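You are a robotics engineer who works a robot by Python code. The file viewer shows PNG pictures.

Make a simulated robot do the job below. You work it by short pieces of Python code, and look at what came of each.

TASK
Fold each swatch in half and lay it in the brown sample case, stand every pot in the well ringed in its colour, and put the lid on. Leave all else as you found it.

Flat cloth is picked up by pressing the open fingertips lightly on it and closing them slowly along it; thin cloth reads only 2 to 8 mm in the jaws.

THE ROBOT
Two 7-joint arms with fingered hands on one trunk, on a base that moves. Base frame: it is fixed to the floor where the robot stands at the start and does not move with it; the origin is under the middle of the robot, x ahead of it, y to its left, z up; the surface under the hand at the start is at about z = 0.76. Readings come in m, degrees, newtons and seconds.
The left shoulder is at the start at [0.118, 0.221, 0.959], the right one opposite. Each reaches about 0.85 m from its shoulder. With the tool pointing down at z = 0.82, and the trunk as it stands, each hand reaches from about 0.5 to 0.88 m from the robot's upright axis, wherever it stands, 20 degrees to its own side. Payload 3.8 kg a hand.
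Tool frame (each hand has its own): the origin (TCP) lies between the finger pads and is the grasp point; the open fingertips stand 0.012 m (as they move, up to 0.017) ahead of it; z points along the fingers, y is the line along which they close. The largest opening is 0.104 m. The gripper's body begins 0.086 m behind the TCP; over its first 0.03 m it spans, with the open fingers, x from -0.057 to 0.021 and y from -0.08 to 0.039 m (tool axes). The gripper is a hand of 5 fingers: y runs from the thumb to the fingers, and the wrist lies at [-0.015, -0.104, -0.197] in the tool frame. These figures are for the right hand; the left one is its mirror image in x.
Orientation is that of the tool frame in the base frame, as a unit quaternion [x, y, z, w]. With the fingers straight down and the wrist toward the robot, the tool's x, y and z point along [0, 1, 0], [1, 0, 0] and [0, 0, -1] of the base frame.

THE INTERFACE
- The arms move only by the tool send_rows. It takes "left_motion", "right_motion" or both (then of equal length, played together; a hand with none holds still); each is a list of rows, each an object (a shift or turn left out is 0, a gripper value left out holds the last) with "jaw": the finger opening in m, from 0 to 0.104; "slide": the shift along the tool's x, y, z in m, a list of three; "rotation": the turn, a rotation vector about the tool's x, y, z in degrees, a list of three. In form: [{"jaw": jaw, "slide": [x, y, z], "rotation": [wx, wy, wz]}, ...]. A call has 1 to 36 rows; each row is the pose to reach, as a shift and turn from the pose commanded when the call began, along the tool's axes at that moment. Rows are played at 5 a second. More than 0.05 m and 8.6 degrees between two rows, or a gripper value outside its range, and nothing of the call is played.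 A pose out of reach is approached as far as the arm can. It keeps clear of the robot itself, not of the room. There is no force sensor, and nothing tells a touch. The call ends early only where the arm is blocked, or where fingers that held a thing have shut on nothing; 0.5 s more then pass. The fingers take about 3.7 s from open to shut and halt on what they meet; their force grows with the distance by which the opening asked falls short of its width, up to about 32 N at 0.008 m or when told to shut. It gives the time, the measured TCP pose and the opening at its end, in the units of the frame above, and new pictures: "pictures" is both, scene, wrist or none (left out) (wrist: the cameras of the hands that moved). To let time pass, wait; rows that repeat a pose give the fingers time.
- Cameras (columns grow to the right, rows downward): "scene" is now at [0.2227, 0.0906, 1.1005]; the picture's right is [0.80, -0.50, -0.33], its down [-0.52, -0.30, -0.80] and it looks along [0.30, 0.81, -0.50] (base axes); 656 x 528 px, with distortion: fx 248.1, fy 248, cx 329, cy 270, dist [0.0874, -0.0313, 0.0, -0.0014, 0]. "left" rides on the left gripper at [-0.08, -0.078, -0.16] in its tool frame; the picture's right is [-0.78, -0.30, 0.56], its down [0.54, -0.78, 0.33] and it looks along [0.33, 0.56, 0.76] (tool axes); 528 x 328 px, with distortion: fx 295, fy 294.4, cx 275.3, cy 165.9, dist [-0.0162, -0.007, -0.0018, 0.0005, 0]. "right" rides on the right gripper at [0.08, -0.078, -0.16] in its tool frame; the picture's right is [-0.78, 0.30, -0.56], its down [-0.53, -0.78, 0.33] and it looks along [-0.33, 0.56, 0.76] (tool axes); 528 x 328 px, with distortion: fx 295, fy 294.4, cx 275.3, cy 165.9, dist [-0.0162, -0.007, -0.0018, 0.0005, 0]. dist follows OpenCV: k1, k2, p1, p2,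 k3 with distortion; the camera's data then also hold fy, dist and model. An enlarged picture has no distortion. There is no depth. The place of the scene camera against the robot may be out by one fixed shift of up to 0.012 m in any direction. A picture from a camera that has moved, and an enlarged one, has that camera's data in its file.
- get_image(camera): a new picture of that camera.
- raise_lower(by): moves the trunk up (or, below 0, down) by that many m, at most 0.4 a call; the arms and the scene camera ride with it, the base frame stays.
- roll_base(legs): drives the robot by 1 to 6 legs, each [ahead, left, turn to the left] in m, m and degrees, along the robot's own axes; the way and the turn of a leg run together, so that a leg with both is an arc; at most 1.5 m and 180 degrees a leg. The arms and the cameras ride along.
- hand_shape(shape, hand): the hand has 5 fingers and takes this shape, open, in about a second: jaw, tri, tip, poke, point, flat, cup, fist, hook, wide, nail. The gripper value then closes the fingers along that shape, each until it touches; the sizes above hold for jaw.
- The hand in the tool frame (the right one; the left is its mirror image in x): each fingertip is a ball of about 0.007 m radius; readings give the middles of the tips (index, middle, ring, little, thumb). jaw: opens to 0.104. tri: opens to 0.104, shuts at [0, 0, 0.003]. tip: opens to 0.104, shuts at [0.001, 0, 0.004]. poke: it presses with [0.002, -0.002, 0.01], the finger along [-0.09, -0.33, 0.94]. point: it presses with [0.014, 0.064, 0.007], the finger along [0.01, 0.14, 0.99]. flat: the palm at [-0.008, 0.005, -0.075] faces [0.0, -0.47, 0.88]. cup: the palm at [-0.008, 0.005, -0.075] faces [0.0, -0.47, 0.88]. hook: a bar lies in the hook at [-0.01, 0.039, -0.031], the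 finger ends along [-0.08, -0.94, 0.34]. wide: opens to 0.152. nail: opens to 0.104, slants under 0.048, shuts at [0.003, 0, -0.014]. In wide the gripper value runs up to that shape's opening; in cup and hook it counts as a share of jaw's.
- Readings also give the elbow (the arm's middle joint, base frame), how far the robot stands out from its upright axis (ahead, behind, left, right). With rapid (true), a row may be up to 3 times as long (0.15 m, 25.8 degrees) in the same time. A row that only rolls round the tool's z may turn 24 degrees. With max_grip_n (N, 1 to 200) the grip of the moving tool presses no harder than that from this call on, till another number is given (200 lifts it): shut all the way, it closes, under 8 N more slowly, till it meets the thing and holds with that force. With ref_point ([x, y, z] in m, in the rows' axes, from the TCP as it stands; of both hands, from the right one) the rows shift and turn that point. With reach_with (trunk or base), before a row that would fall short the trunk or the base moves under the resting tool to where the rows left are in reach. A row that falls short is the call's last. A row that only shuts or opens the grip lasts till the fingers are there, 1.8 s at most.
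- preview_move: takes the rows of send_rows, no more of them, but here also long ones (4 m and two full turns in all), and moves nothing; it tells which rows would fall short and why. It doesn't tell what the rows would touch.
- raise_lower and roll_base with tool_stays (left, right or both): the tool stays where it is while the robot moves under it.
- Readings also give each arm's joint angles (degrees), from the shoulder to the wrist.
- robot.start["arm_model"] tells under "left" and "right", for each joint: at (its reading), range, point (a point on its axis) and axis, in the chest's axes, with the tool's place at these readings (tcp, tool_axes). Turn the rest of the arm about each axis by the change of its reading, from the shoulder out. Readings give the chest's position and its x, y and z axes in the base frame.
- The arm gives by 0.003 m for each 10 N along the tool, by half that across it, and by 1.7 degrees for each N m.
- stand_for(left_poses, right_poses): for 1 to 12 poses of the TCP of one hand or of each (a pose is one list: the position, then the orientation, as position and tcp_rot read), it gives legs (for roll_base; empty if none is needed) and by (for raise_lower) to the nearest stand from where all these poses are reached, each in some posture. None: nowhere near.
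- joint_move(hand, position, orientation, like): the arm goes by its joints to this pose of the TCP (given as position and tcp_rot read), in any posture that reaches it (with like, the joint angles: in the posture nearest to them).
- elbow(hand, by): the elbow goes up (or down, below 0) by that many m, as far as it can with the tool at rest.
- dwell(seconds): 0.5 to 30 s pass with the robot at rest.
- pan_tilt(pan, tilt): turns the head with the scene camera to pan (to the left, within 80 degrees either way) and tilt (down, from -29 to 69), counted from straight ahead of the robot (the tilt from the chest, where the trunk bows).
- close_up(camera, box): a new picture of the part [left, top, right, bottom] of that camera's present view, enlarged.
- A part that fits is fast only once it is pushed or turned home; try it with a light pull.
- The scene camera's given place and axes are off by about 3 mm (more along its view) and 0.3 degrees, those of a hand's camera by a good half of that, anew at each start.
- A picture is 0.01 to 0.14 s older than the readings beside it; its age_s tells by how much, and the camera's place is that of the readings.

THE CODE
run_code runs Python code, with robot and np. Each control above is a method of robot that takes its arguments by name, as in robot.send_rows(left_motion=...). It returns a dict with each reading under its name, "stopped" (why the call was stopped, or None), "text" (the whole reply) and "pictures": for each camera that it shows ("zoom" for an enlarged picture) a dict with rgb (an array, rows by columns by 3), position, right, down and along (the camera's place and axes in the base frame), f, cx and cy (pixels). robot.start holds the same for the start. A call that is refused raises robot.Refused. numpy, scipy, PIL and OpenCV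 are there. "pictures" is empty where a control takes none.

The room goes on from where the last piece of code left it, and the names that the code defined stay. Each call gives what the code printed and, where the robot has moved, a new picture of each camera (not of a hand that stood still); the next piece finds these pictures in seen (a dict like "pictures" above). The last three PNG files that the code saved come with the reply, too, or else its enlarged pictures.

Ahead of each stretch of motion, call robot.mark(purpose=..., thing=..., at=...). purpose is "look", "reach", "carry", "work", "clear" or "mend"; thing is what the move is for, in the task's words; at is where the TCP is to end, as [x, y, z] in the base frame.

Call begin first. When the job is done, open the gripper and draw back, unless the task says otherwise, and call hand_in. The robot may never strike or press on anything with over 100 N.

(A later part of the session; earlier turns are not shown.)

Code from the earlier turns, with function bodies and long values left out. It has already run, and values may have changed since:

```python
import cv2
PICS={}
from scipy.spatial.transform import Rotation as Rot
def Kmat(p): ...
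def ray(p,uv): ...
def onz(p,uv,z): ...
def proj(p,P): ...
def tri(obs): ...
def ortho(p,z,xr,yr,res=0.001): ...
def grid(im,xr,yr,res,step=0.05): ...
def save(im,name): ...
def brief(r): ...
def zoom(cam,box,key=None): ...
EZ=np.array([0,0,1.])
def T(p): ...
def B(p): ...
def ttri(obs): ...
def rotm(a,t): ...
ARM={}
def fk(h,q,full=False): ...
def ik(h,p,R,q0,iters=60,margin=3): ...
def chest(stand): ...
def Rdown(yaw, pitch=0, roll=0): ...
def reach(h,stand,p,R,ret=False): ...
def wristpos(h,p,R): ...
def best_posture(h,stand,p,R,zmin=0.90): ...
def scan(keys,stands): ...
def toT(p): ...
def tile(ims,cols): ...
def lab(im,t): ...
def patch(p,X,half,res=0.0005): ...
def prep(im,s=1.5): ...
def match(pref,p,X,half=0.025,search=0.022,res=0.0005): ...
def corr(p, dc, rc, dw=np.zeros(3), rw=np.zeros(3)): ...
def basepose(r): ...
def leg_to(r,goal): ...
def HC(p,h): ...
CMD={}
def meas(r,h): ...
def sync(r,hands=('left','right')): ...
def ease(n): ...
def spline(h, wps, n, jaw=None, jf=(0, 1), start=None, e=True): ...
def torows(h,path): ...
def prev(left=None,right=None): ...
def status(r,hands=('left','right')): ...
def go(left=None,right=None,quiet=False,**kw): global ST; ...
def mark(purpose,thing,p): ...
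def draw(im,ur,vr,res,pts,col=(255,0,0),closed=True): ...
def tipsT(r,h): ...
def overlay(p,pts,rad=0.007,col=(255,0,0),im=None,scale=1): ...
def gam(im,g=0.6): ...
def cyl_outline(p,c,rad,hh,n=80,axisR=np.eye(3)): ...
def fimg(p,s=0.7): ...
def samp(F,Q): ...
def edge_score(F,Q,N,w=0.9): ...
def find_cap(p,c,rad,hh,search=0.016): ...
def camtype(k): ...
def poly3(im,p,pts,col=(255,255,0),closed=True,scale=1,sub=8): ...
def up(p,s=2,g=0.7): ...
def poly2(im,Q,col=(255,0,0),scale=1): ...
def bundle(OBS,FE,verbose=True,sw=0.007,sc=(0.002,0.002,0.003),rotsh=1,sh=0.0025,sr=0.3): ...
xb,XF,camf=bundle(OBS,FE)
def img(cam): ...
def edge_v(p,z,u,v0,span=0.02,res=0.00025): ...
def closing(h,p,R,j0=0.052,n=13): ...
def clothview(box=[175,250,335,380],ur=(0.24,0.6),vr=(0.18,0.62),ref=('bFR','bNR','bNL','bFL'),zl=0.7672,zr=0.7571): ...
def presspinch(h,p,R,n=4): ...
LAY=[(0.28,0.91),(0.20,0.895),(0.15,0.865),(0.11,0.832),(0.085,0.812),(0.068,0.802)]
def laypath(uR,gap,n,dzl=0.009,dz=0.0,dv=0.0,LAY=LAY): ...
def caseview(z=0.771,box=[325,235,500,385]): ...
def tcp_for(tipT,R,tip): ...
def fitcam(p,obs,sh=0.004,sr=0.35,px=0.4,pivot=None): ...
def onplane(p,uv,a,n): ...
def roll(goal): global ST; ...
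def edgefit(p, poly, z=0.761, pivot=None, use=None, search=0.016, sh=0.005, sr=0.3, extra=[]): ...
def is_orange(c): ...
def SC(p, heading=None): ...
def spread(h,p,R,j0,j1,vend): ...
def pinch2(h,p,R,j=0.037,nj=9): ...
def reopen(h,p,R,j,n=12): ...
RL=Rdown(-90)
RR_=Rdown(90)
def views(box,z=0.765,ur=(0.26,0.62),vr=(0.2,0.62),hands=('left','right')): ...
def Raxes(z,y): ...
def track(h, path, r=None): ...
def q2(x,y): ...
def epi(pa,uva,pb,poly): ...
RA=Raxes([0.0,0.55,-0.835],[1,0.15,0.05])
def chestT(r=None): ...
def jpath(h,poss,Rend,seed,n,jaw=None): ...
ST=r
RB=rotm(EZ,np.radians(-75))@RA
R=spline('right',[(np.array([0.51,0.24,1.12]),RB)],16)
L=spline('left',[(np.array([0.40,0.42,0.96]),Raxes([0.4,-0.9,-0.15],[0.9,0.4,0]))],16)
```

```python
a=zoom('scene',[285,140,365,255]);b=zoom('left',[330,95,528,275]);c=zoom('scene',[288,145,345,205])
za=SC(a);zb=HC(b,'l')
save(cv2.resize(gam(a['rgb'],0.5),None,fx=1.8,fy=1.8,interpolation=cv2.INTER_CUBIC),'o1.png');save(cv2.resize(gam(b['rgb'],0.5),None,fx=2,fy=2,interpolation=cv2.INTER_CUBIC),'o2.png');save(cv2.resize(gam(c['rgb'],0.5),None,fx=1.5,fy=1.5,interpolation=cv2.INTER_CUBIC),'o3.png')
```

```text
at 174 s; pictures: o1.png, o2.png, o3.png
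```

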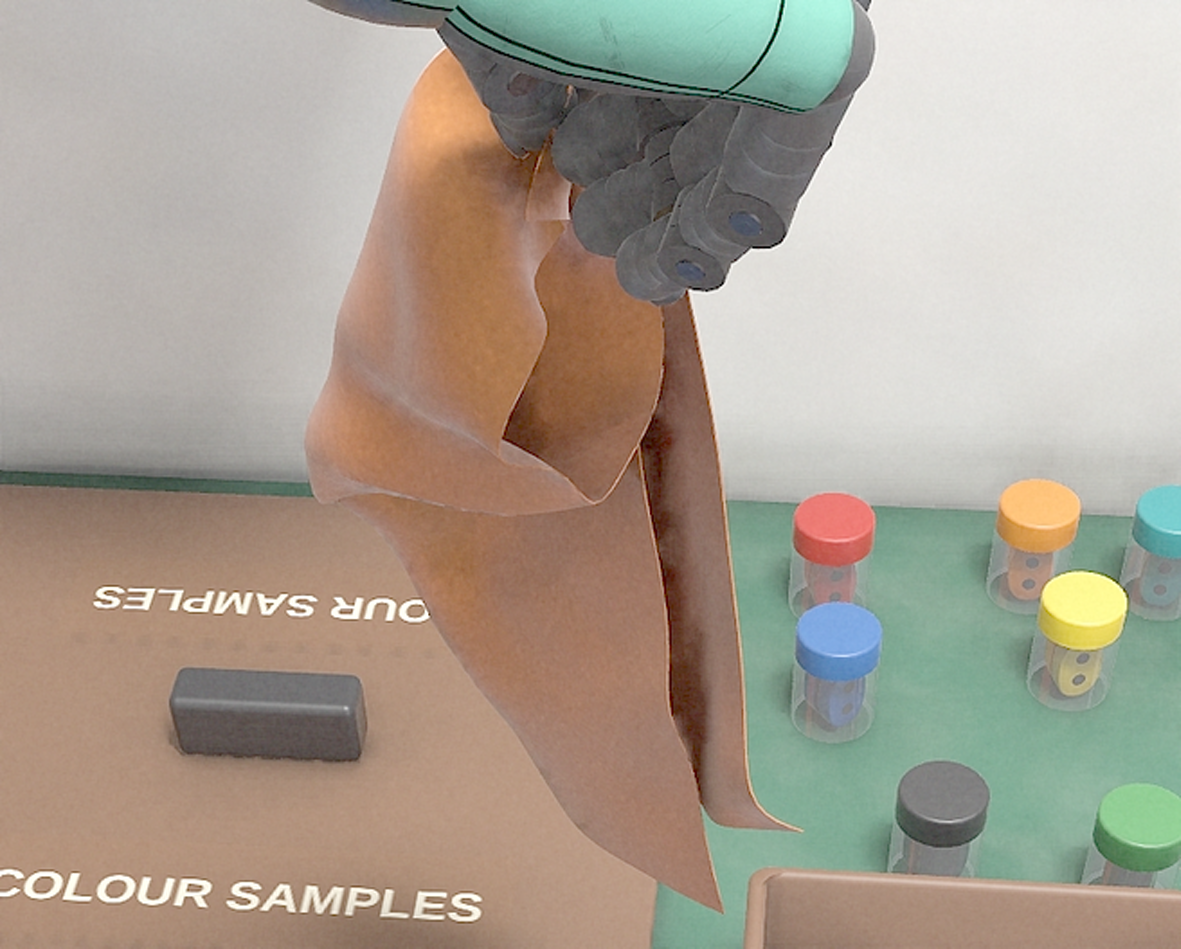

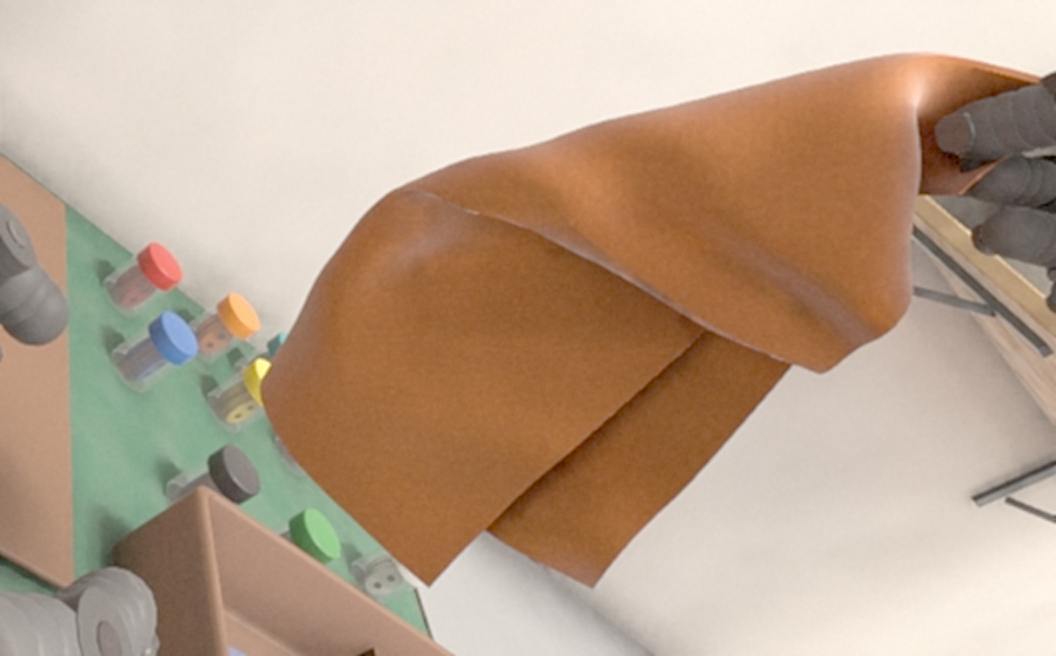

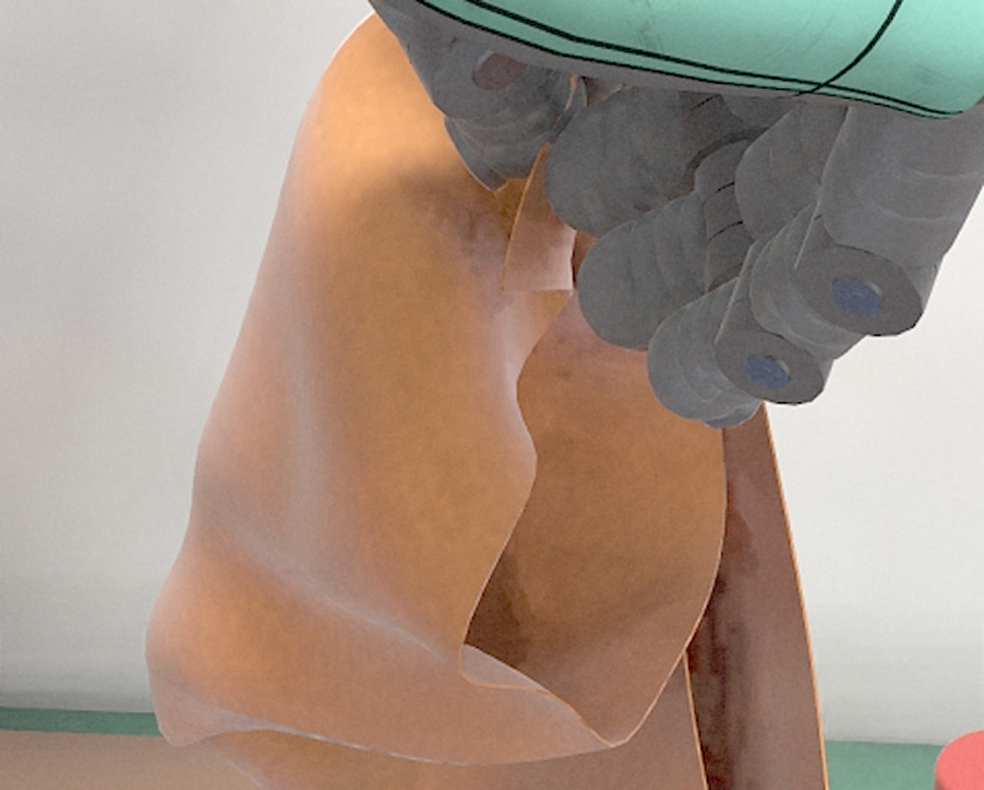

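```python
pinR=meas(ST,'right')[0]+CMD['right'][1]@[0,-0.002,0.004]
p=HC(img('left'),'l');obs=[]
for n in ('red','blue','black','orange','green'):
    uv,sc=find_cap(p,XF['c_'+n],0.0157,0.0112,0.016)
    if uv is not None: obs.append((XF['c_'+n],uv));print(n,round(sc,1),uv-proj(p,XF['c_'+n])[0])
pc,xl=fitcam(p,obs,pivot=meas(ST,'left')[0])
def shifted(p,x,h): return corr(p,np.zeros(3),np.zeros(3),x[:3]+np.cross(x[3:],p['position']-meas(ST,h)[0]),x[3:])
zb2=shifted(zb,xl,'left')
K={}
for n,s_,l_ in [('front corner',(723,912),(430,586)),('back corner',(803,830),(595,586)),('near fold end',(597,502),(822,373))]:
    X,e=tri([(za,np.array(s_)/1.8-0.2),(zb2,np.array(l_)/2-0.25)]);K[n]=X;print(n,X,e,'from pinch',np.linalg.norm(X-pinR).round(3))
d=zoom('right',[220,170,340,300]);e_=zoom('left',[470,95,528,190])
save(tile([gam(d['rgb'],0.5),gam(e_['rgb'],0.5)],2),'o1.png')
```

```text
red 7.4 [ 5.1628 -1.7827]
blue 6.9 [ 5.5893 -1.9801]
black 7.6 [ 5.5761 -1.7927]
orange 6.4 [ 5.4486 -1.8087]
green 6.3 [ 6.1314 -2.3199]
  fit shift mm [-1.3  3.2 -6.6] rot [0.59 0.31 0.14] res px [0.1 0.1 0.4 0.2 0.4]
front corner [0.4946 0.2034 0.9165] [0.0002, 0.0002] from pinch 0.204
back corner [0.4795 0.185  0.9626] [0.0001, 0.0001] from pinch 0.167
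near fold end [0.4769 0.2313 1.0543] [0.0, 0.0] from pinch 0.072
at 174 s; pictures: o1.png
```

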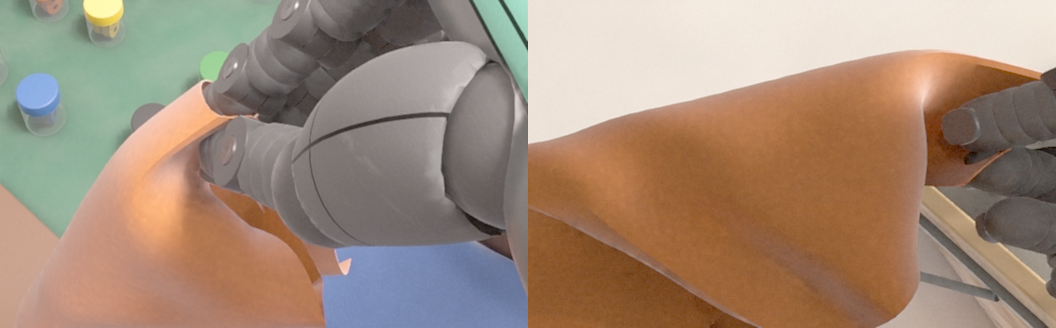

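```python
zs=lambda x,y:np.array([x,y])/1.8-0.2
zl_=lambda x,y:np.array([x,y])/2-0.25
hemL=[zl_(430,586),zl_(487,528),zl_(600,425),zl_(705,332)]
farL=[zl_(430,586),zl_(370,535),zl_(305,472),zl_(265,405)]
for s_ in [(700,800),(672,715),(660,560)]: print('hem',epi(za,zs(*s_),zb2,hemL))
for s_ in [(650,868),(582,828)]: print('far',epi(za,zs(*s_),zb2,farL))
backfar=[zl_(595,586),zl_(487,532)]
for s_ in [(760,828),(715,822)]: print('backfar',epi(za,zs(*s_),zb2,backfar))
```

```text
hem (array([0.5004, 0.2103, 0.9507]), [0.0002, 0.0002])
hem (array([0.5019, 0.2175, 0.9764]), [0.0001, 0.0001])
hem (array([0.5098, 0.221 , 1.0152]), [0.0001, 0.0001])
far (array([0.5197, 0.2242, 0.9055]), [0.0001, 0.0001])
far (array([0.5379, 0.2445, 0.9011]), [0.0, 0.0])
backfar (array([0.4859, 0.1951, 0.9562]), [0.0, 0.0])
backfar (array([0.4977, 0.2063, 0.9459]), [0.0, 0.0])
at 174 s; pictures: none, as the robot has not moved
```

```python
F=K['front corner'];eh=np.array([0.5019,0.2175,0.9764])-F;eh/=np.linalg.norm(eh);ef=np.array([0.5379,0.2445,0.9011])-F;ef-=eh*(ef@eh);ef/=np.linalg.norm(ef);nn=np.cross(eh,ef)
print(eh,ef,nn)
rng=np.random.default_rng(0)
def postures(h,p,R,ntry=14,r=None):
    C,Rc=chestT(r);out=[]
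    for k in range(ntry):
        lo,hi=ARM[h]['rng'].T;s=lo+(hi-lo)*(0.15+0.7*rng.random(7)) if k else np.radians((r or ST)[h+'_joint angles'])
        if k: s[:4]=np.radians([rng.uniform(-30,90),rng.uniform(0,60),rng.uniform(-80,30),100])
        q,e=ik(h,Rc.T@(p-C),Rc.T@R,s,iters=40)
        if e<1e-3:
            pts=fk(h,q,True)[2];mg=np.degrees(np.minimum(q-lo,hi-q).min())
            out.append((round(mg),np.degrees(q).round(0),(C+Rc@pts[3]).round(2),(C+Rc@pts[5]).round(2)))
    out.sort(key=lambda o:-o[0]);return out
for sh in ([0,0,0],[0,0.08,0.0]):
  for ang in (10,30):
    for sg in (1,-1):
        z=ef*np.cos(np.radians(ang))+eh*np.sin(np.radians(ang));Rq=Raxes(z,sg*nn);pp=F+0.016*(eh+ef)+sh
        o=postures('left',pp,Rq);print(sh,ang,sg,'cam',(pp+Rq@[-0.08,-0.078,-0.16]).round(2),o[:2])
```

```text
[0.1176 0.2279 0.9666] [ 0.7028  0.6685 -0.2431] [-0.7016  0.7079 -0.0816]
[0, 0, 0] 10 1 cam [0.45 0.06 1.03] []
[0, 0, 0] 10 -1 cam [0.34 0.15 0.85] [(35, array([ 29.,  16., -67., 104., -61., -80.,  -2.]), array([0.18, 0.46, 0.93]), array([0.29, 0.16, 0.95])), (33, array([ 17.,  10., -56., 104., -70., -69.,  -7.]), array([0.13, 0.44, 0.91]), array([0.29, 0.16, 0.95]))]
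[0, 0, 0] 30 1 cam [0.44 0.04 0.97] []
[0, 0, 0] 30 -1 cam [0.37 0.17 0.8 ] [(23, array([   6.,    0.,  -45.,   92., -107.,  -56.,    3.]), array([0.08, 0.4 , 0.9 ]), array([0.3 , 0.15, 0.88])), (21, array([   3.,   -2.,  -42.,   92., -111.,  -53.,    4.]), array([0.07, 0.38, 0.9 ]), array([0.3 , 0.15, 0.88]))]
[0, 0.08, 0.0] 10 1 cam [0.45 0.14 1.03] []
[0, 0.08, 0.0] 10 -1 cam [0.34 0.23 0.85] [(29, array([  0.,  12., -38., 115., -73., -53., -11.]), array([0.06, 0.46, 0.9 ]), array([0.29, 0.24, 0.95])), (29, array([ -3.,   7., -34., 115., -76., -47., -13.]), array([0.04, 0.43, 0.9 ]), array([0.29, 0.24, 0.95]))]
[0, 0.08, 0.0] 30 1 cam [0.44 0.12 0.97] []
[0, 0.08, 0.0] 30 -1 cam [0.37 0.25 0.8 ] [(40, array([  6.,  17., -46., 102., -96., -59.,   3.]), array([0.08, 0.48, 0.91]), array([0.3 , 0.23, 0.88])), (27, array([ 39.,  32., -84., 102., -68., -88.,   8.]), array([0.21, 0.54, 0.97]), array([0.3 , 0.23, 0.88]))]
at 174 s; pictures: none, as the robot has not moved
```

```python
RD=Raxes([1,0.1,-0.1],[-0.1,1,0]);pD=np.array([0.52,0.28,1.15])
print(RD[:,0])
for o in postures('right',pD,RD,20)[:5]: print(o)
RLD=Raxes([1,-0.1,0.0],[-0.1,-1,0])
for o in postures('left',np.array([0.50,0.28,0.93]),RLD,20)[:4]: print('L',o)
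R=spline('right',[(np.array([0.50,0.24,1.12]),rotm(EZ,np.radians(0))@Rdown(0,10)),(np.array([0.50,0.25,1.13]),Raxes([0.3,0.3,-0.9],[0.3,1,0.3])),(pD,RD)],32)
prev(right=R);track('right',R)
```

```text
[-0.0985 -0.0099 -0.9951]
(22, array([ 79.,  31., -77., 122.,   9., -46., -18.]), array([ 0.28, -0.16,  1.12]), array([0.34, 0.16, 1.18]))
(22, array([ 61.,  24., -61., 122.,  12., -48., -38.]), array([ 0.26, -0.13,  1.05]), array([0.34, 0.16, 1.18]))
(22, array([ 48.,  15., -49., 122.,  14., -52., -56.]), array([ 0.24, -0.09,  0.99]), array([0.34, 0.16, 1.18]))
(22, array([ 44.,  12., -46., 122.,  15., -53., -61.]), array([ 0.23, -0.08,  0.98]), array([0.34, 0.16, 1.18]))
(22, array([ 97.,  32., -93., 122.,   4., -44.,   3.]), array([ 0.29, -0.17,  1.2 ]), array([0.34, 0.16, 1.18]))
L (23, array([ -3.,  44., -26., 121., -25.,   1., -31.]), array([0.06, 0.61, 0.97]), array([0.31, 0.4 , 0.95]))
L (23, array([  -2.,   46.,  -27.,  121., -132.,   -1.,   77.]), array([0.06, 0.61, 0.98]), array([0.31, 0.4 , 0.94]))
L (23, array([ -2.,  45., -27., 121.,  30.,   1., -86.]), array([0.06, 0.61, 0.97]), array([0.31, 0.4 , 0.95]))
L (23, array([ -2.,  45., -27., 121.,  37.,   1., -93.]), array([0.06, 0.61, 0.98]), array([0.31, 0.4 , 0.95]))
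BIG STEP right 14 0.001 8.7
BIG STEP right 15 0.002 8.7
BIG STEP right 16 0.002 8.7
BIG STEP right 17 0.002 8.7
every row is in reach
right fingertips at the last pose, as now bent (base frame): [[0.458, 0.38, 1.144], [0.459, 0.379, 1.16], [0.458, 0.377, 1.176], [0.447, 0.376, 1.193], [0.461, 0.372, 1.15]]
   right 3 [ 118.    7.  -97.  100.   63. -103.  143.] elb [ 0.3  -0.04  1.3 ] wr [0.35 0.28 1.27] 0.0
   right 7 [121.  12. -98. 105.  63. -92. 118.] elb [ 0.3  -0.07  1.31] wr [0.35 0.25 1.28] 0.0
   right 11 [121.  19. -97. 106.  66. -78.  86.] elb [ 0.29 -0.1   1.31] wr [0.36 0.22 1.29] 0.0
   right 15 [117.  32. -97. 114.  62. -51.  57.] elb [ 0.27 -0.17  1.29] wr [0.37 0.14 1.28] 0.0001
   right 19 [111.  38. -95. 106.  99. -31.  -8.] elb [ 0.26 -0.19  1.26] wr [0.43 0.09 1.27] 0.0
   right 23 [ 116.   36. -100.  117.   53.  -30.   12.] elb [ 0.26 -0.19  1.27] wr [0.37 0.12 1.25] 0.0001
   right 27 [109.  34. -99. 122.  21. -39.  15.] elb [ 0.28 -0.18  1.25] wr [0.34 0.14 1.22] 0.0
   right 31 [ 105.   31. -100.  122.    2.  -44.   11.] elb [ 0.29 -0.17  1.23] wr [0.34 0.16 1.18] 0.0
at 174 s; pictures: scene
```

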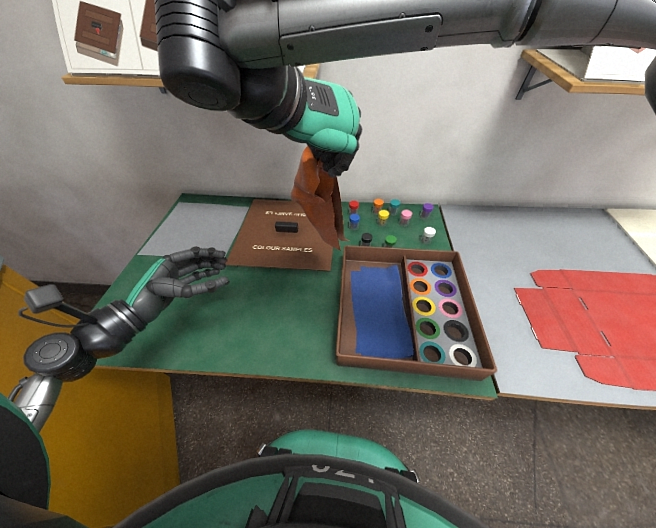

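```python
import inspect
print(status(ST) if True else None)
```

```text
t 173.7 stopped None [("left joints allow a turn about the tool's z of", [190.0, -190.0]), ("right joints allow a turn about the tool's z of", [20.0, -290.0])]
left p [0.3995 0.4192 0.9607] err mm [-0.5 -0.8  0.7] rot err [-0.1 -0.2  0.2] w 0.044 q [-37.2, 18.3, 25.3, 132.0, 99.7, -32.9, 14.5] elb [-0.1   0.53  0.97]
   tips [[-0.0058, 0.0289, 0.0037], [0.0107, 0.0299, 0.0041], [0.0277, 0.0303, -0.0002], [0.0431, 0.0325, -0.0124], [-0.0009, -0.0306, 0.003]]
right p [0.5107 0.2397 1.1196] err mm [ 0.7 -0.3 -0.4] rot err [ 0.2 -0.  -0.3] w 0.0 q [116.2, 2.4, -95.9, 94.2, 64.7, -109.6, 159.0] elb [ 0.31 -0.02  1.29]
   tips [[0.0051, 0.0031, 0.0042], [-0.0111, 0.0015, 0.0033], [-0.0267, -0.0001, 0.0], [-0.0427, 0.0019, -0.0125], [-0.0011, -0.0065, 0.0045]]
chest [0.0047 0.1973 1.1956] base [ 0.0074  0.1992 -2.9   ]
None
at 174 s; pictures: none, as the robot has not moved
```

```python
RD=Raxes([1,0.1,-0.1],[-0.1,1,0]);pD=np.array([0.52,0.28,1.15])
pa=spline('right',[([0.50,0.24,1.12],Rdown(0,10)),([0.50,0.25,1.13],Raxes([0.3,0.3,-0.9],[0.3,1,0.3])),(pD,RD)],36)
print(CMD['right'][1].round(2));print(RD.round(2))
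prev(None,pa);track('right',pa)
s=img('scene');l=img('left');r_=img('right')
from PIL import Image
Image.fromarray(s['rgb']).save('a0.png');Image.fromarray(l['rgb']).save('a1.png');Image.fromarray(r_['rgb']).save('a2.png')
```

```text
[[ 0.76  0.38  0.53]
 [ 0.36 -0.92  0.14]
 [ 0.54  0.08 -0.84]]
[[-0.1  -0.1   0.99]
 [-0.01  1.    0.1 ]
 [-1.    0.   -0.1 ]]
every row is in reach
right fingertips at the last pose, as now bent (base frame): [[0.458, 0.38, 1.144], [0.459, 0.379, 1.16], [0.458, 0.377, 1.176], [0.447, 0.376, 1.193], [0.461, 0.372, 1.15]]
   right 3 [ 118.    6.  -97.   99.   63. -104.  145.] elb [ 0.3  -0.04  1.3 ] wr [0.35 0.28 1.27] 0.0
   right 7 [120.  11. -98. 104.  63. -95. 125.] elb [ 0.3  -0.07  1.31] wr [0.35 0.26 1.28] 0.0
   right 11 [121.  16. -97. 105.  65. -83.  97.] elb [ 0.29 -0.09  1.31] wr [0.36 0.23 1.29] 0.0
   right 15 [119.  27. -97. 112.  61. -64.  72.] elb [ 0.28 -0.14  1.3 ] wr [0.36 0.18 1.28] 0.0001
   right 19 [116.  36. -98. 112.  72. -38.  35.] elb [ 0.26 -0.19  1.28] wr [0.39 0.12 1.27] 0.0003
   right 23 [114.  38. -98. 110.  86. -28.  -3.] elb [ 0.26 -0.19  1.27] wr [0.41 0.1  1.27] 0.0003
   right 27 [114.  36. -98. 119.  45. -33.  13.] elb [ 0.27 -0.19  1.27] wr [0.36 0.13 1.25] 0.0
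   right 31 [108.  34. -98. 122.  19. -40.  14.] elb [ 0.28 -0.18  1.25] wr [0.34 0.15 1.21] 0.0
   right 35 [ 105.   31. -100.  122.    2.  -44.   11.] elb [ 0.29 -0.17  1.23] wr [0.34 0.16 1.18] 0.0
at 174 s; pictures: scene, a0.png, a1.png, a2.png
```

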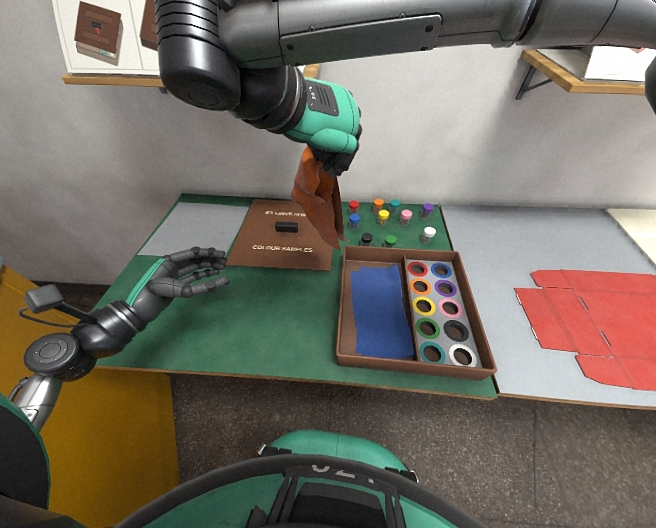

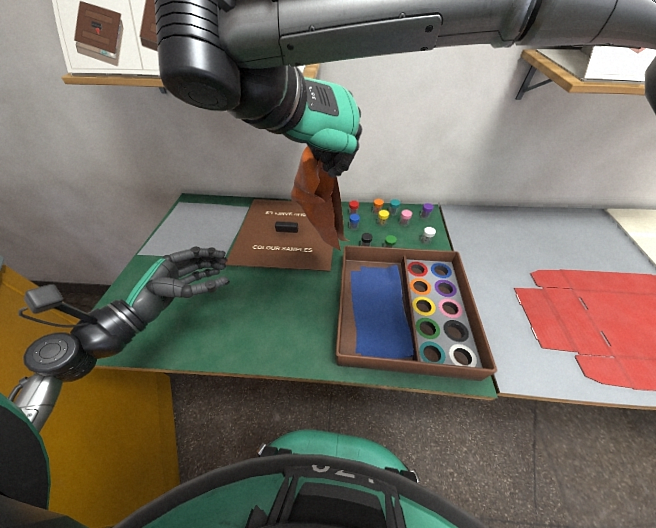

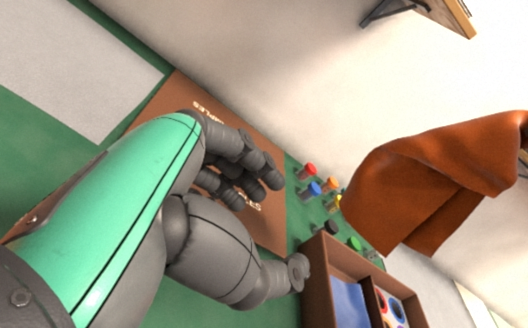

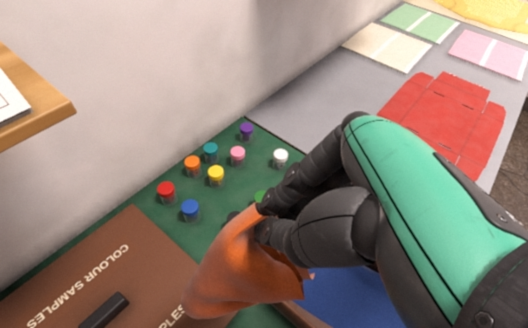

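```python
mark('mend','orange swatch',pD)
r=go(None,pa)
s=img('scene');l=img('left');r_=img('right')
z=zoom('scene',[230,100,400,280])
save(tile([gam(z['rgb'],0.7),cv2.resize(gam(l['rgb'],0.8),None,fx=1.3,fy=1.3),cv2.resize(gam(r_['rgb'],0.8),None,fx=1.3,fy=1.3)],2),'o1.png')
```

```text
t 181.7 stopped None [("right joints allow a turn about the tool's z of", [160.0, -120.0])]
right p [0.5205 0.2797 1.1489] err mm [ 0.5 -0.3 -1.1] rot err [ 0.   0.2 -0. ] w 0.0 q [103.7, 31.6, -99.0, 121.9, 2.3, -43.6, 9.8] elb [ 0.29 -0.17  1.23]
   tips [[0.0052, 0.0008, 0.0031], [-0.0119, 0.0048, 0.0052], [-0.0267, -0.0001, 0.0], [-0.0427, 0.0019, -0.0125], [-0.004, -0.0053, 0.0035]]
chest [0.0047 0.1976 1.1962] base [ 0.0074  0.1992 -2.9   ]
at 182 s; pictures: scene, right, o1.png
```

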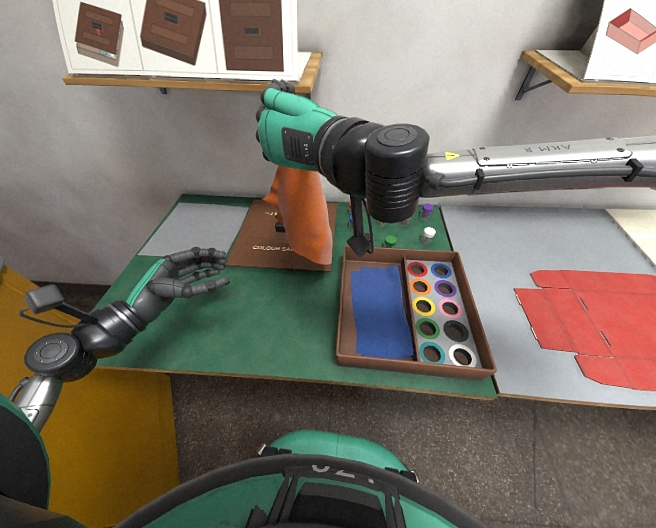

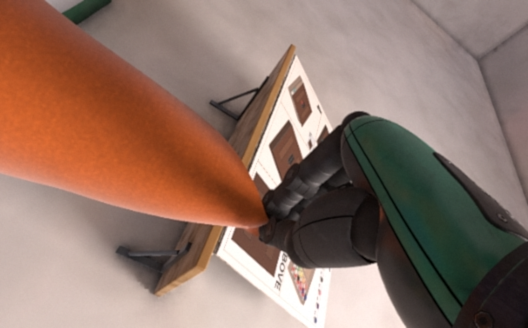

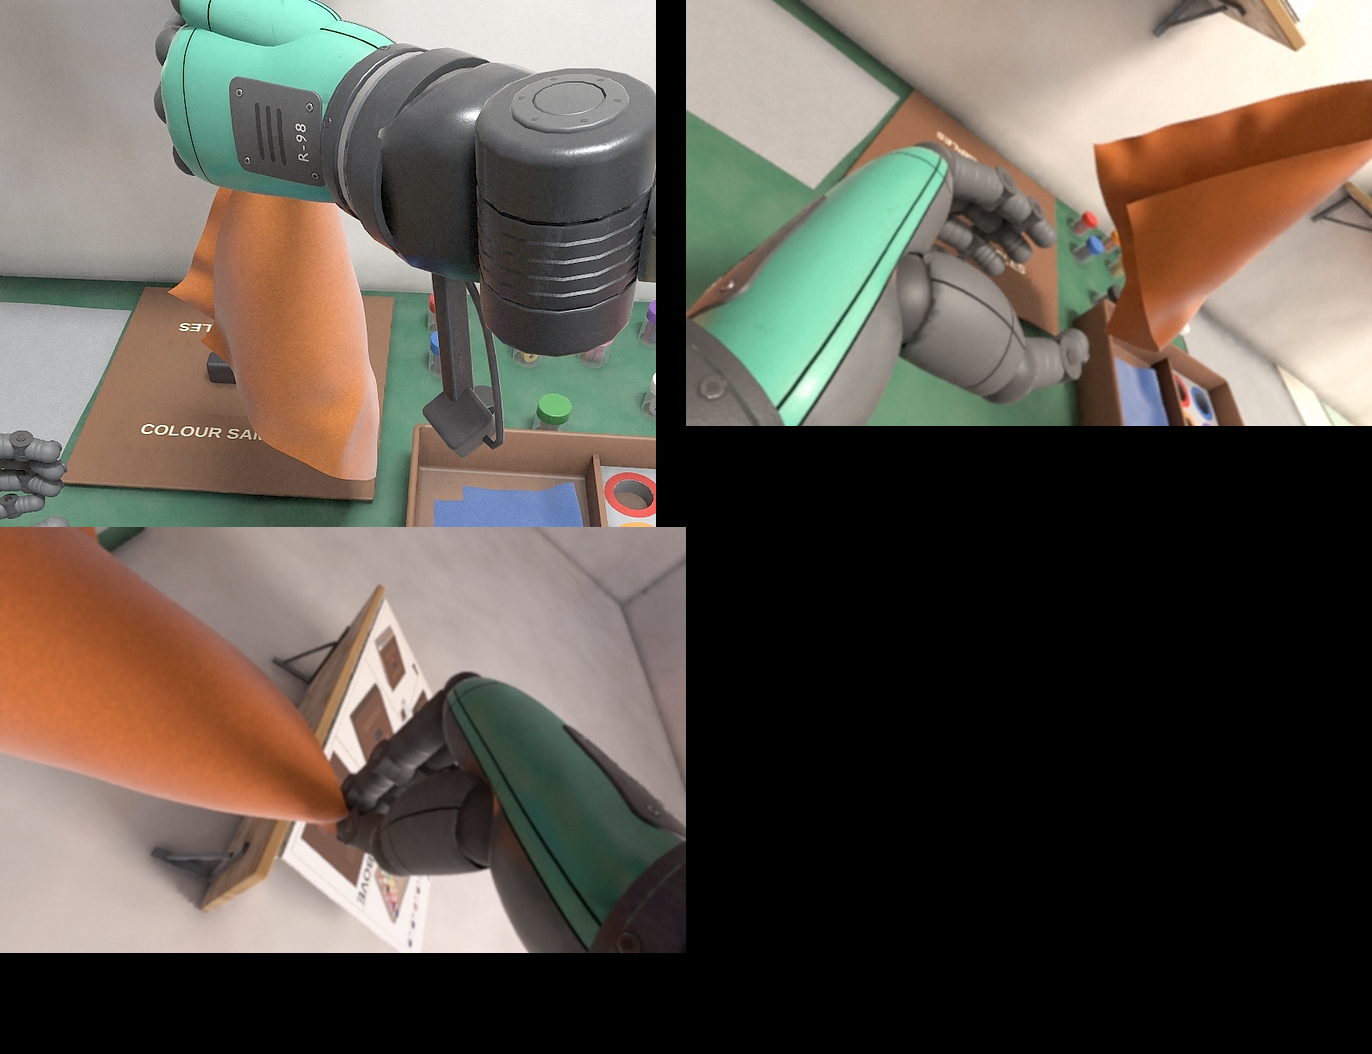

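```python
zs=zoom('scene',[255,150,355,280]);zl=zoom('left',[290,40,528,290]);zr=zoom('right',[190,150,330,270])
PICS['zs']=zs;PICS['zl']=zl;PICS['zr']=zr
save(gam(zs['rgb'],0.7),'a0.png');save(gam(zl['rgb'],0.7),'a1.png');save(gam(zr['rgb'],0.6),'a2.png')
print(zs['rgb'].shape,zl['rgb'].shape,zr['rgb'].shape)
```

```text
(527, 656, 3) (328, 528, 3) (328, 528, 3)
at 184 s; pictures: a0.png, a1.png, a2.png
```

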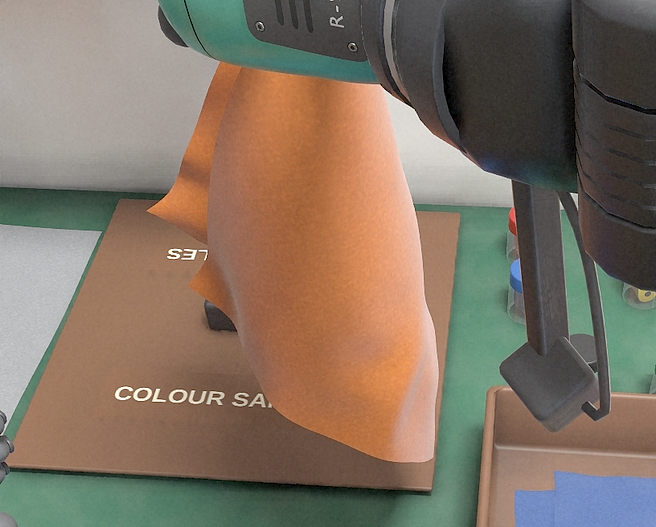

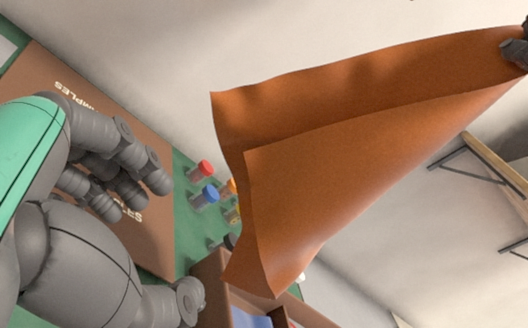

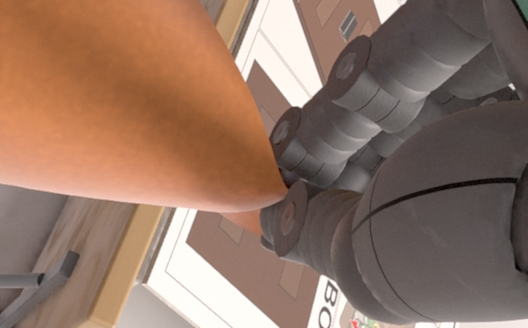

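```python
S=SC(zs);L=HC(zl,'l');Rr=HC(zr,'r')
pR=CMD['right'][0]
A_,e=tri([(S,(146,211)),(L,(211,92))]);print('A',A_,e,np.linalg.norm(A_-pR))
B_,e=tri([(S,(190,285)),(L,(244,152))]);print('B',B_,e,np.linalg.norm(B_-pR),np.linalg.norm(A_-B_))
polyS=[(190,285),(235,325),(255,375),(280,415),(330,440),(390,461),(434,460),(438,400),(434,340),(420,250)]
for uv in [(222,280),(276,298),(262,270),(252,220),(245,215),(300,272),(325,240),(400,175),(460,130)]:
    X,e=epi(L,uv,S,polyS);print(uv,X.round(3),e,np.linalg.norm(X-pR).round(3),proj(S,X).round(0))
# epipolar lines in scene
im=gam(zs['rgb'],0.7).copy()
for uv,c in [((222,280),(255,0,0)),((276,298),(0,255,0)),((262,270),(0,0,255)),((245,215),(255,255,0))]:
    d=ray(L,uv)[0];P=L['position']+d*np.linspace(0.2,0.6,21)[:,None];q=proj(S,P)
    for a in q: cv2.circle(im,(int(a[0]),int(a[1])),2,c,-1)
save(im,'a0.png')
```

```text
A [0.566  0.3845 0.9818] [0.0026, 0.0026] 0.20332066595177262
B [0.5145 0.3495 0.9776] [0.0029, 0.0029] 0.18594286449688646 0.062439141678278055
(222, 280) [0.525 0.227 0.85 ] [0.0, 0.0] 0.305 [[435. 445.]]
(276, 298) [0.454 0.256 0.923] [0.0, 0.0] 0.237 [[364. 452.]]
(262, 270) [0.46  0.289 0.935] [0.0001, 0.0001] 0.224 [[299. 425.]]
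(252, 220) [0.484 0.316 0.952] [0.0, 0.0] 0.204 [[250. 362.]]
(245, 215) [0.49  0.318 0.949] [0.0001, 0.0001] 0.207 [[248. 358.]]
(300, 272) [0.439 0.292 0.966] [0.0, 0.0] 0.202 [[279. 413.]]
(325, 240) [0.444 0.302 0.995] [0.0001, 0.0001] 0.174 [[248. 359.]]
(400, 175) [0.438 0.32  1.05 ] [0.0076, 0.0076] 0.135 [[182. 267.]]
(460, 130) [0.428 0.322 1.075] [0.0225, 0.0225] 0.126 [[157. 231.]]
at 184 s; pictures: a0.png
```

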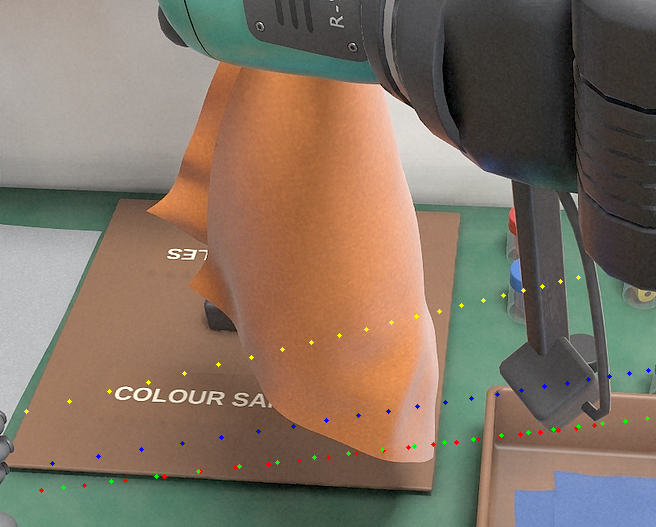

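```python
zs2=zoom('scene',[262,165,302,215]);zl2=zoom('left',[300,70,420,200])
save(tile([gam(zs2['rgb'],0.7),cv2.resize(gam(zl2['rgb'],0.7),None,fx=1.6,fy=1.6,interpolation=cv2.INTER_CUBIC)],2),'o1.png')
pAD=[(146,211),(160,200),(172,183),(185,150),(205,100),(219,62)];pAC=[(146,211),(175,226),(206,244)]
for uv in [(230,90),(250,86),(290,73),(340,45)]:
    X,e=epi(L,uv,S,pAD);print('AD',uv,X.round(3),(X-A_).round(3),np.round(e,4))
for uv in [(213,108),(214,125),(225,160)]:
    X,e=epi(L,uv,S,pAC);print('AC',uv,X.round(3),(X-A_).round(3),np.round(e,4))
print(L['position'],S['position'])
```

```text
AD (230, 90) [0.581 0.368 0.993] [ 0.015 -0.016  0.011] [0.0001 0.0001]
AD (250, 86) [0.578 0.36  1.008] [ 0.012 -0.025  0.027] [0.0001 0.0001]
AD (290, 73) [0.58  0.343 1.039] [ 0.014 -0.041  0.058] [0.0001 0.0001]
AD (340, 45) [0.567 0.334 1.074] [ 0.001 -0.05   0.092] [0.0099 0.0099]
AC (213, 108) [0.563 0.375 0.976] [-0.003 -0.01  -0.006] [0. 0.]
AC (214, 125) [0.565 0.36  0.964] [-0.001 -0.024 -0.018] [0. 0.]
AC (225, 160) [0.543 0.345 0.965] [-0.023 -0.039 -0.017] [0.0108 0.0108]
[0.2711 0.5189 1.0619] [0.1269 0.1928 1.313 ]
at 184 s; pictures: o1.png
```

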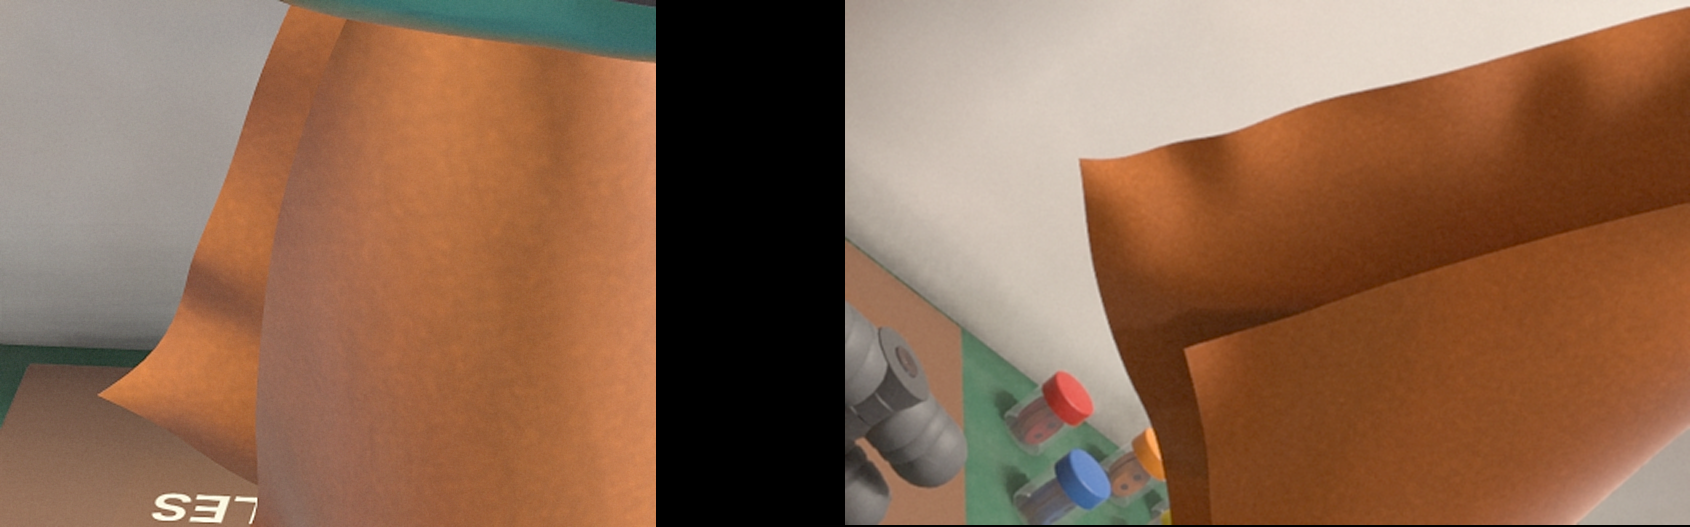

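```python
eAD=np.array([0.2,-0.6,0.77]);eAD/=np.linalg.norm(eAD);eAC=np.array([-0.05,-0.8,-0.6]);eAC/=np.linalg.norm(eAC)
RA=Raxes([-0.03,-0.9,-0.43],[1,-0.03,-0.1]);pA=A_+0.021*(eAD+eAC)-0.004*RA[:,2];print(pA,RA.round(2))
pre=pA-0.075*RA[:,2]
pl=spline('left',[([0.48,0.445,0.995],Rot.from_matrix([CMD['left'][1],RA]).mean().as_matrix()),(pre,RA)],12,jaw=0.06)
prev(pl,None);track('left',pl)
# the later pose, holding A high
RH=Raxes([0.6,-0.1,-0.8],[0,-1,0.0]);pH=np.array([0.56,0.36,1.12])
for o in postures('left',pH,RH)[:4]: print(o)
print(LAY,RL.round(2),RR_.round(2))
```

```text
[0.5692 0.3587 0.9871] [[-0.08  1.   -0.03]
 [ 0.43  0.01 -0.9 ]
 [-0.9  -0.08 -0.43]]
every row is in reach
left fingertips at the last pose, as now bent (base frame): [[0.506, 0.53, 1.022], [0.504, 0.537, 1.006], [0.501, 0.548, 0.993], [0.498, 0.565, 0.984], [0.447, 0.521, 1.021]]
   left 3 [-26.  34.  26. 124.  99. -39.  25.] elb [-0.04  0.6   0.98] wr [0.29 0.6  1.02] 0.0001
   left 7 [ -2.  51.  13. 108. 102. -47.  29.] elb [0.07 0.65 1.01] wr [0.4  0.62 1.07] 0.0001
   left 11 [ 24.  52.  -6.  93. 101. -56.  27.] elb [0.15 0.64 1.03] wr [0.47 0.61 1.1 ] 0.0
(38, array([ 57.,  53., -27., 106.,  90., -72., -63.]), array([0.23, 0.63, 1.1 ]), array([0.46, 0.48, 1.28]))
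(37, array([ 57.,  53., -27., 107.,  90., -72., -63.]), array([0.23, 0.63, 1.1 ]), array([0.46, 0.48, 1.28]))
(37, array([ 63.,  59., -36., 107., -85.,  66., 116.]), array([0.22, 0.65, 1.12]), array([0.46, 0.48, 1.28]))
(37, array([ 60.,  56., -31., 107., -88.,  70., 116.]), array([0.22, 0.64, 1.11]), array([0.46, 0.48, 1.28]))
[(0.28, 0.91), (0.2, 0.895), (0.15, 0.865), (0.11, 0.832), (0.085, 0.812), (0.068, 0.802)] [[ 1.  0.  0.]
 [ 0. -1.  0.]
 [ 0.  0. -1.]] [[-1.  0.  0.]
 [ 0.  1.  0.]
 [ 0.  0. -1.]]
at 184 s; pictures: scene
```

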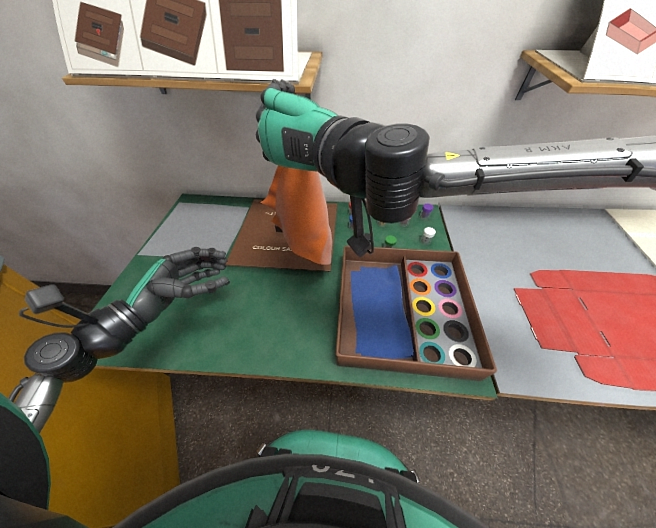

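```python
mark('reach','orange swatch',pA)
r=go(pl,None)
zs=zoom('scene',[215,140,345,270]);l=img('left')
S=SC(zs);L2=HC(l,'l')
a=gam(zs['rgb'],0.7).copy();b=cv2.resize(gam(l['rgb'],0.7),None,fx=2,fy=2,interpolation=cv2.INTER_CUBIC)
for P,c in ((A_,(0,255,0)),(B_,(0,0,255)),(pA,(255,255,255))):
    q=proj(S,P)[0];cv2.circle(a,(int(q[0]),int(q[1])),3,c,1);q=proj(L2,P)[0]*2+0.5;cv2.circle(b,(int(q[0]),int(q[1])),3,c,1)
save(a,'a0.png');save(b,'a1.png')
```

```text
t 186.7 stopped None [("left joints allow a turn about the tool's z of", [100.0, -130.0])]
left p [0.572  0.4249 1.0202] err mm [ 0.5 -1.4  0.7] rot err [ 0.1 -0.   0.2] w 0.0603 q [23.8, 51.9, -5.9, 93.8, 100.5, -56.3, 28.1] elb [0.15 0.64 1.03]
   tips [[-0.0061, 0.0365, 0.0039], [0.0108, 0.0367, 0.0036], [0.0283, 0.0377, 0.0002], [0.0427, 0.0393, -0.0127], [0.0011, -0.0367, 0.0035]]
chest [0.0049 0.1971 1.1955] base [ 0.0074  0.1992 -2.9   ]
at 187 s; pictures: scene, left, a0.png, a1.png
```

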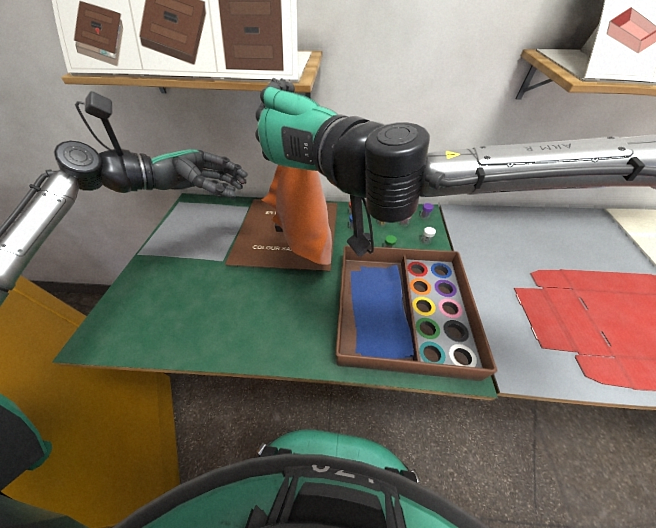

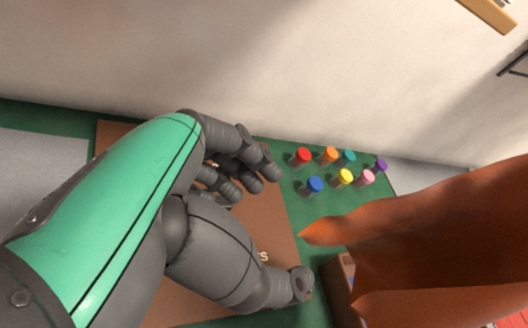

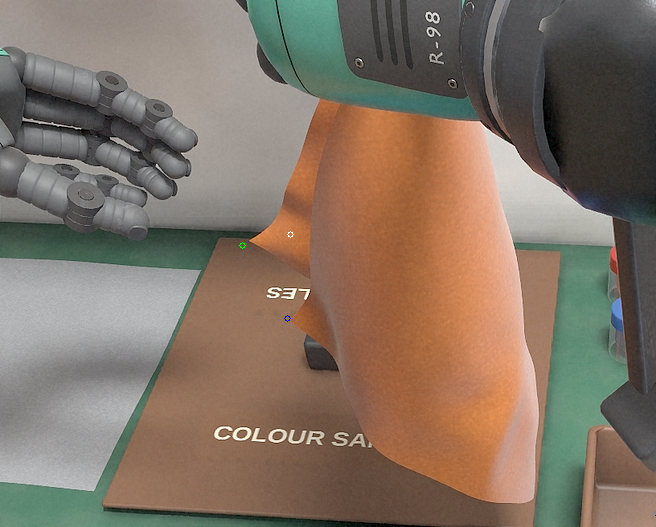

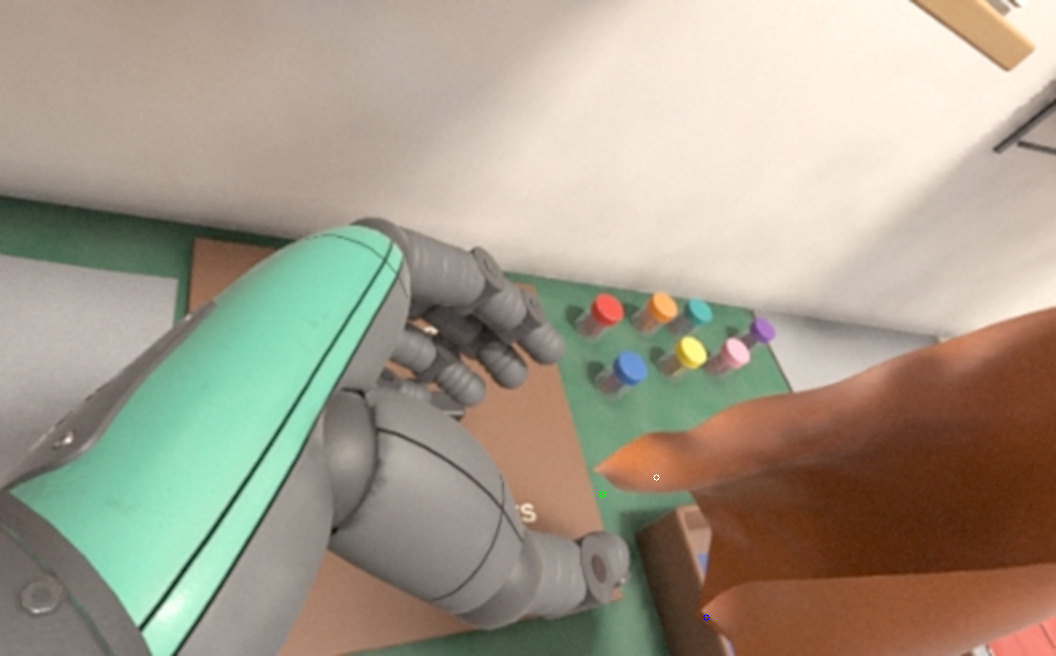

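```python
A2,e=tri([(S,(249,243)),(L2,(297.3,234.3))]);print(A2,e,A2-A_)
A3,e=tri([(L,(211,92)),(L2,(297.3,234.3))]);print(A3,e)
B2,e=tri([(S,(291,318)),(L2,(351,306))]);print(B2,e)
zl=zoom('left',[270,150,430,300]);L3=HC(zl,'l');save(gam(cv2.resize(zl['rgb'],None,fx=2,fy=2,interpolation=cv2.INTER_CUBIC),0.6),'a1.png')
pAD=[(249,243),(265,232),(276,215),(287,185),(305,135),(319,101)];pAC=[(249,243),(280,260),(309,277)]
for uv in [(322,217),(345,215),(372,200),(410,194),(450,178)]:
    X,e=epi(L2,uv,S,pAD);print('AD',uv,X.round(3),(X-A2).round(3),np.round(e,4))
for uv in [(310,244),(330,246),(346,246),(352,258),(355,275)]:
    X,e=epi(L2,uv,S,pAC);print('AC',uv,X.round(3),(X-A2).round(3),np.round(e,4))
```

```text
[0.5761 0.3836 0.978 ] [0.0021, 0.0021] [ 0.0101 -0.0009 -0.0038]
[0.577  0.3822 0.9806] [0.0011, 0.0011]
[0.5169 0.3486 0.9756] [0.0003, 0.0003]
AD (322, 217) [0.585 0.366 0.996] [ 0.009 -0.018  0.018] [0.0001 0.0001]
AD (345, 215) [0.578 0.357 1.012] [ 0.002 -0.027  0.034] [0. 0.]
AD (372, 200) [0.58  0.346 1.034] [ 0.004 -0.037  0.056] [0. 0.]
AD (410, 194) [0.573 0.334 1.057] [-0.003 -0.05   0.079] [0. 0.]
AD (450, 178) [0.566 0.326 1.075] [-0.011 -0.057  0.097] [0.0096 0.0096]
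AC (310, 244) [0.569 0.371 0.975] [-0.007 -0.013 -0.003] [0.0012 0.0012]
AC (330, 246) [0.556 0.373 0.996] [-0.02  -0.01   0.018] [0.0047 0.0047]
AC (346, 246) [0.55  0.368 1.004] [-0.027 -0.015  0.026] [0.0077 0.0077]
AC (352, 258) [0.542 0.367 1.007] [-0.034 -0.017  0.029] [0.0049 0.0049]
AC (355, 275) [0.535 0.358 1.   ] [-0.041 -0.026  0.022] [0. 0.]
at 187 s; pictures: a1.png
```

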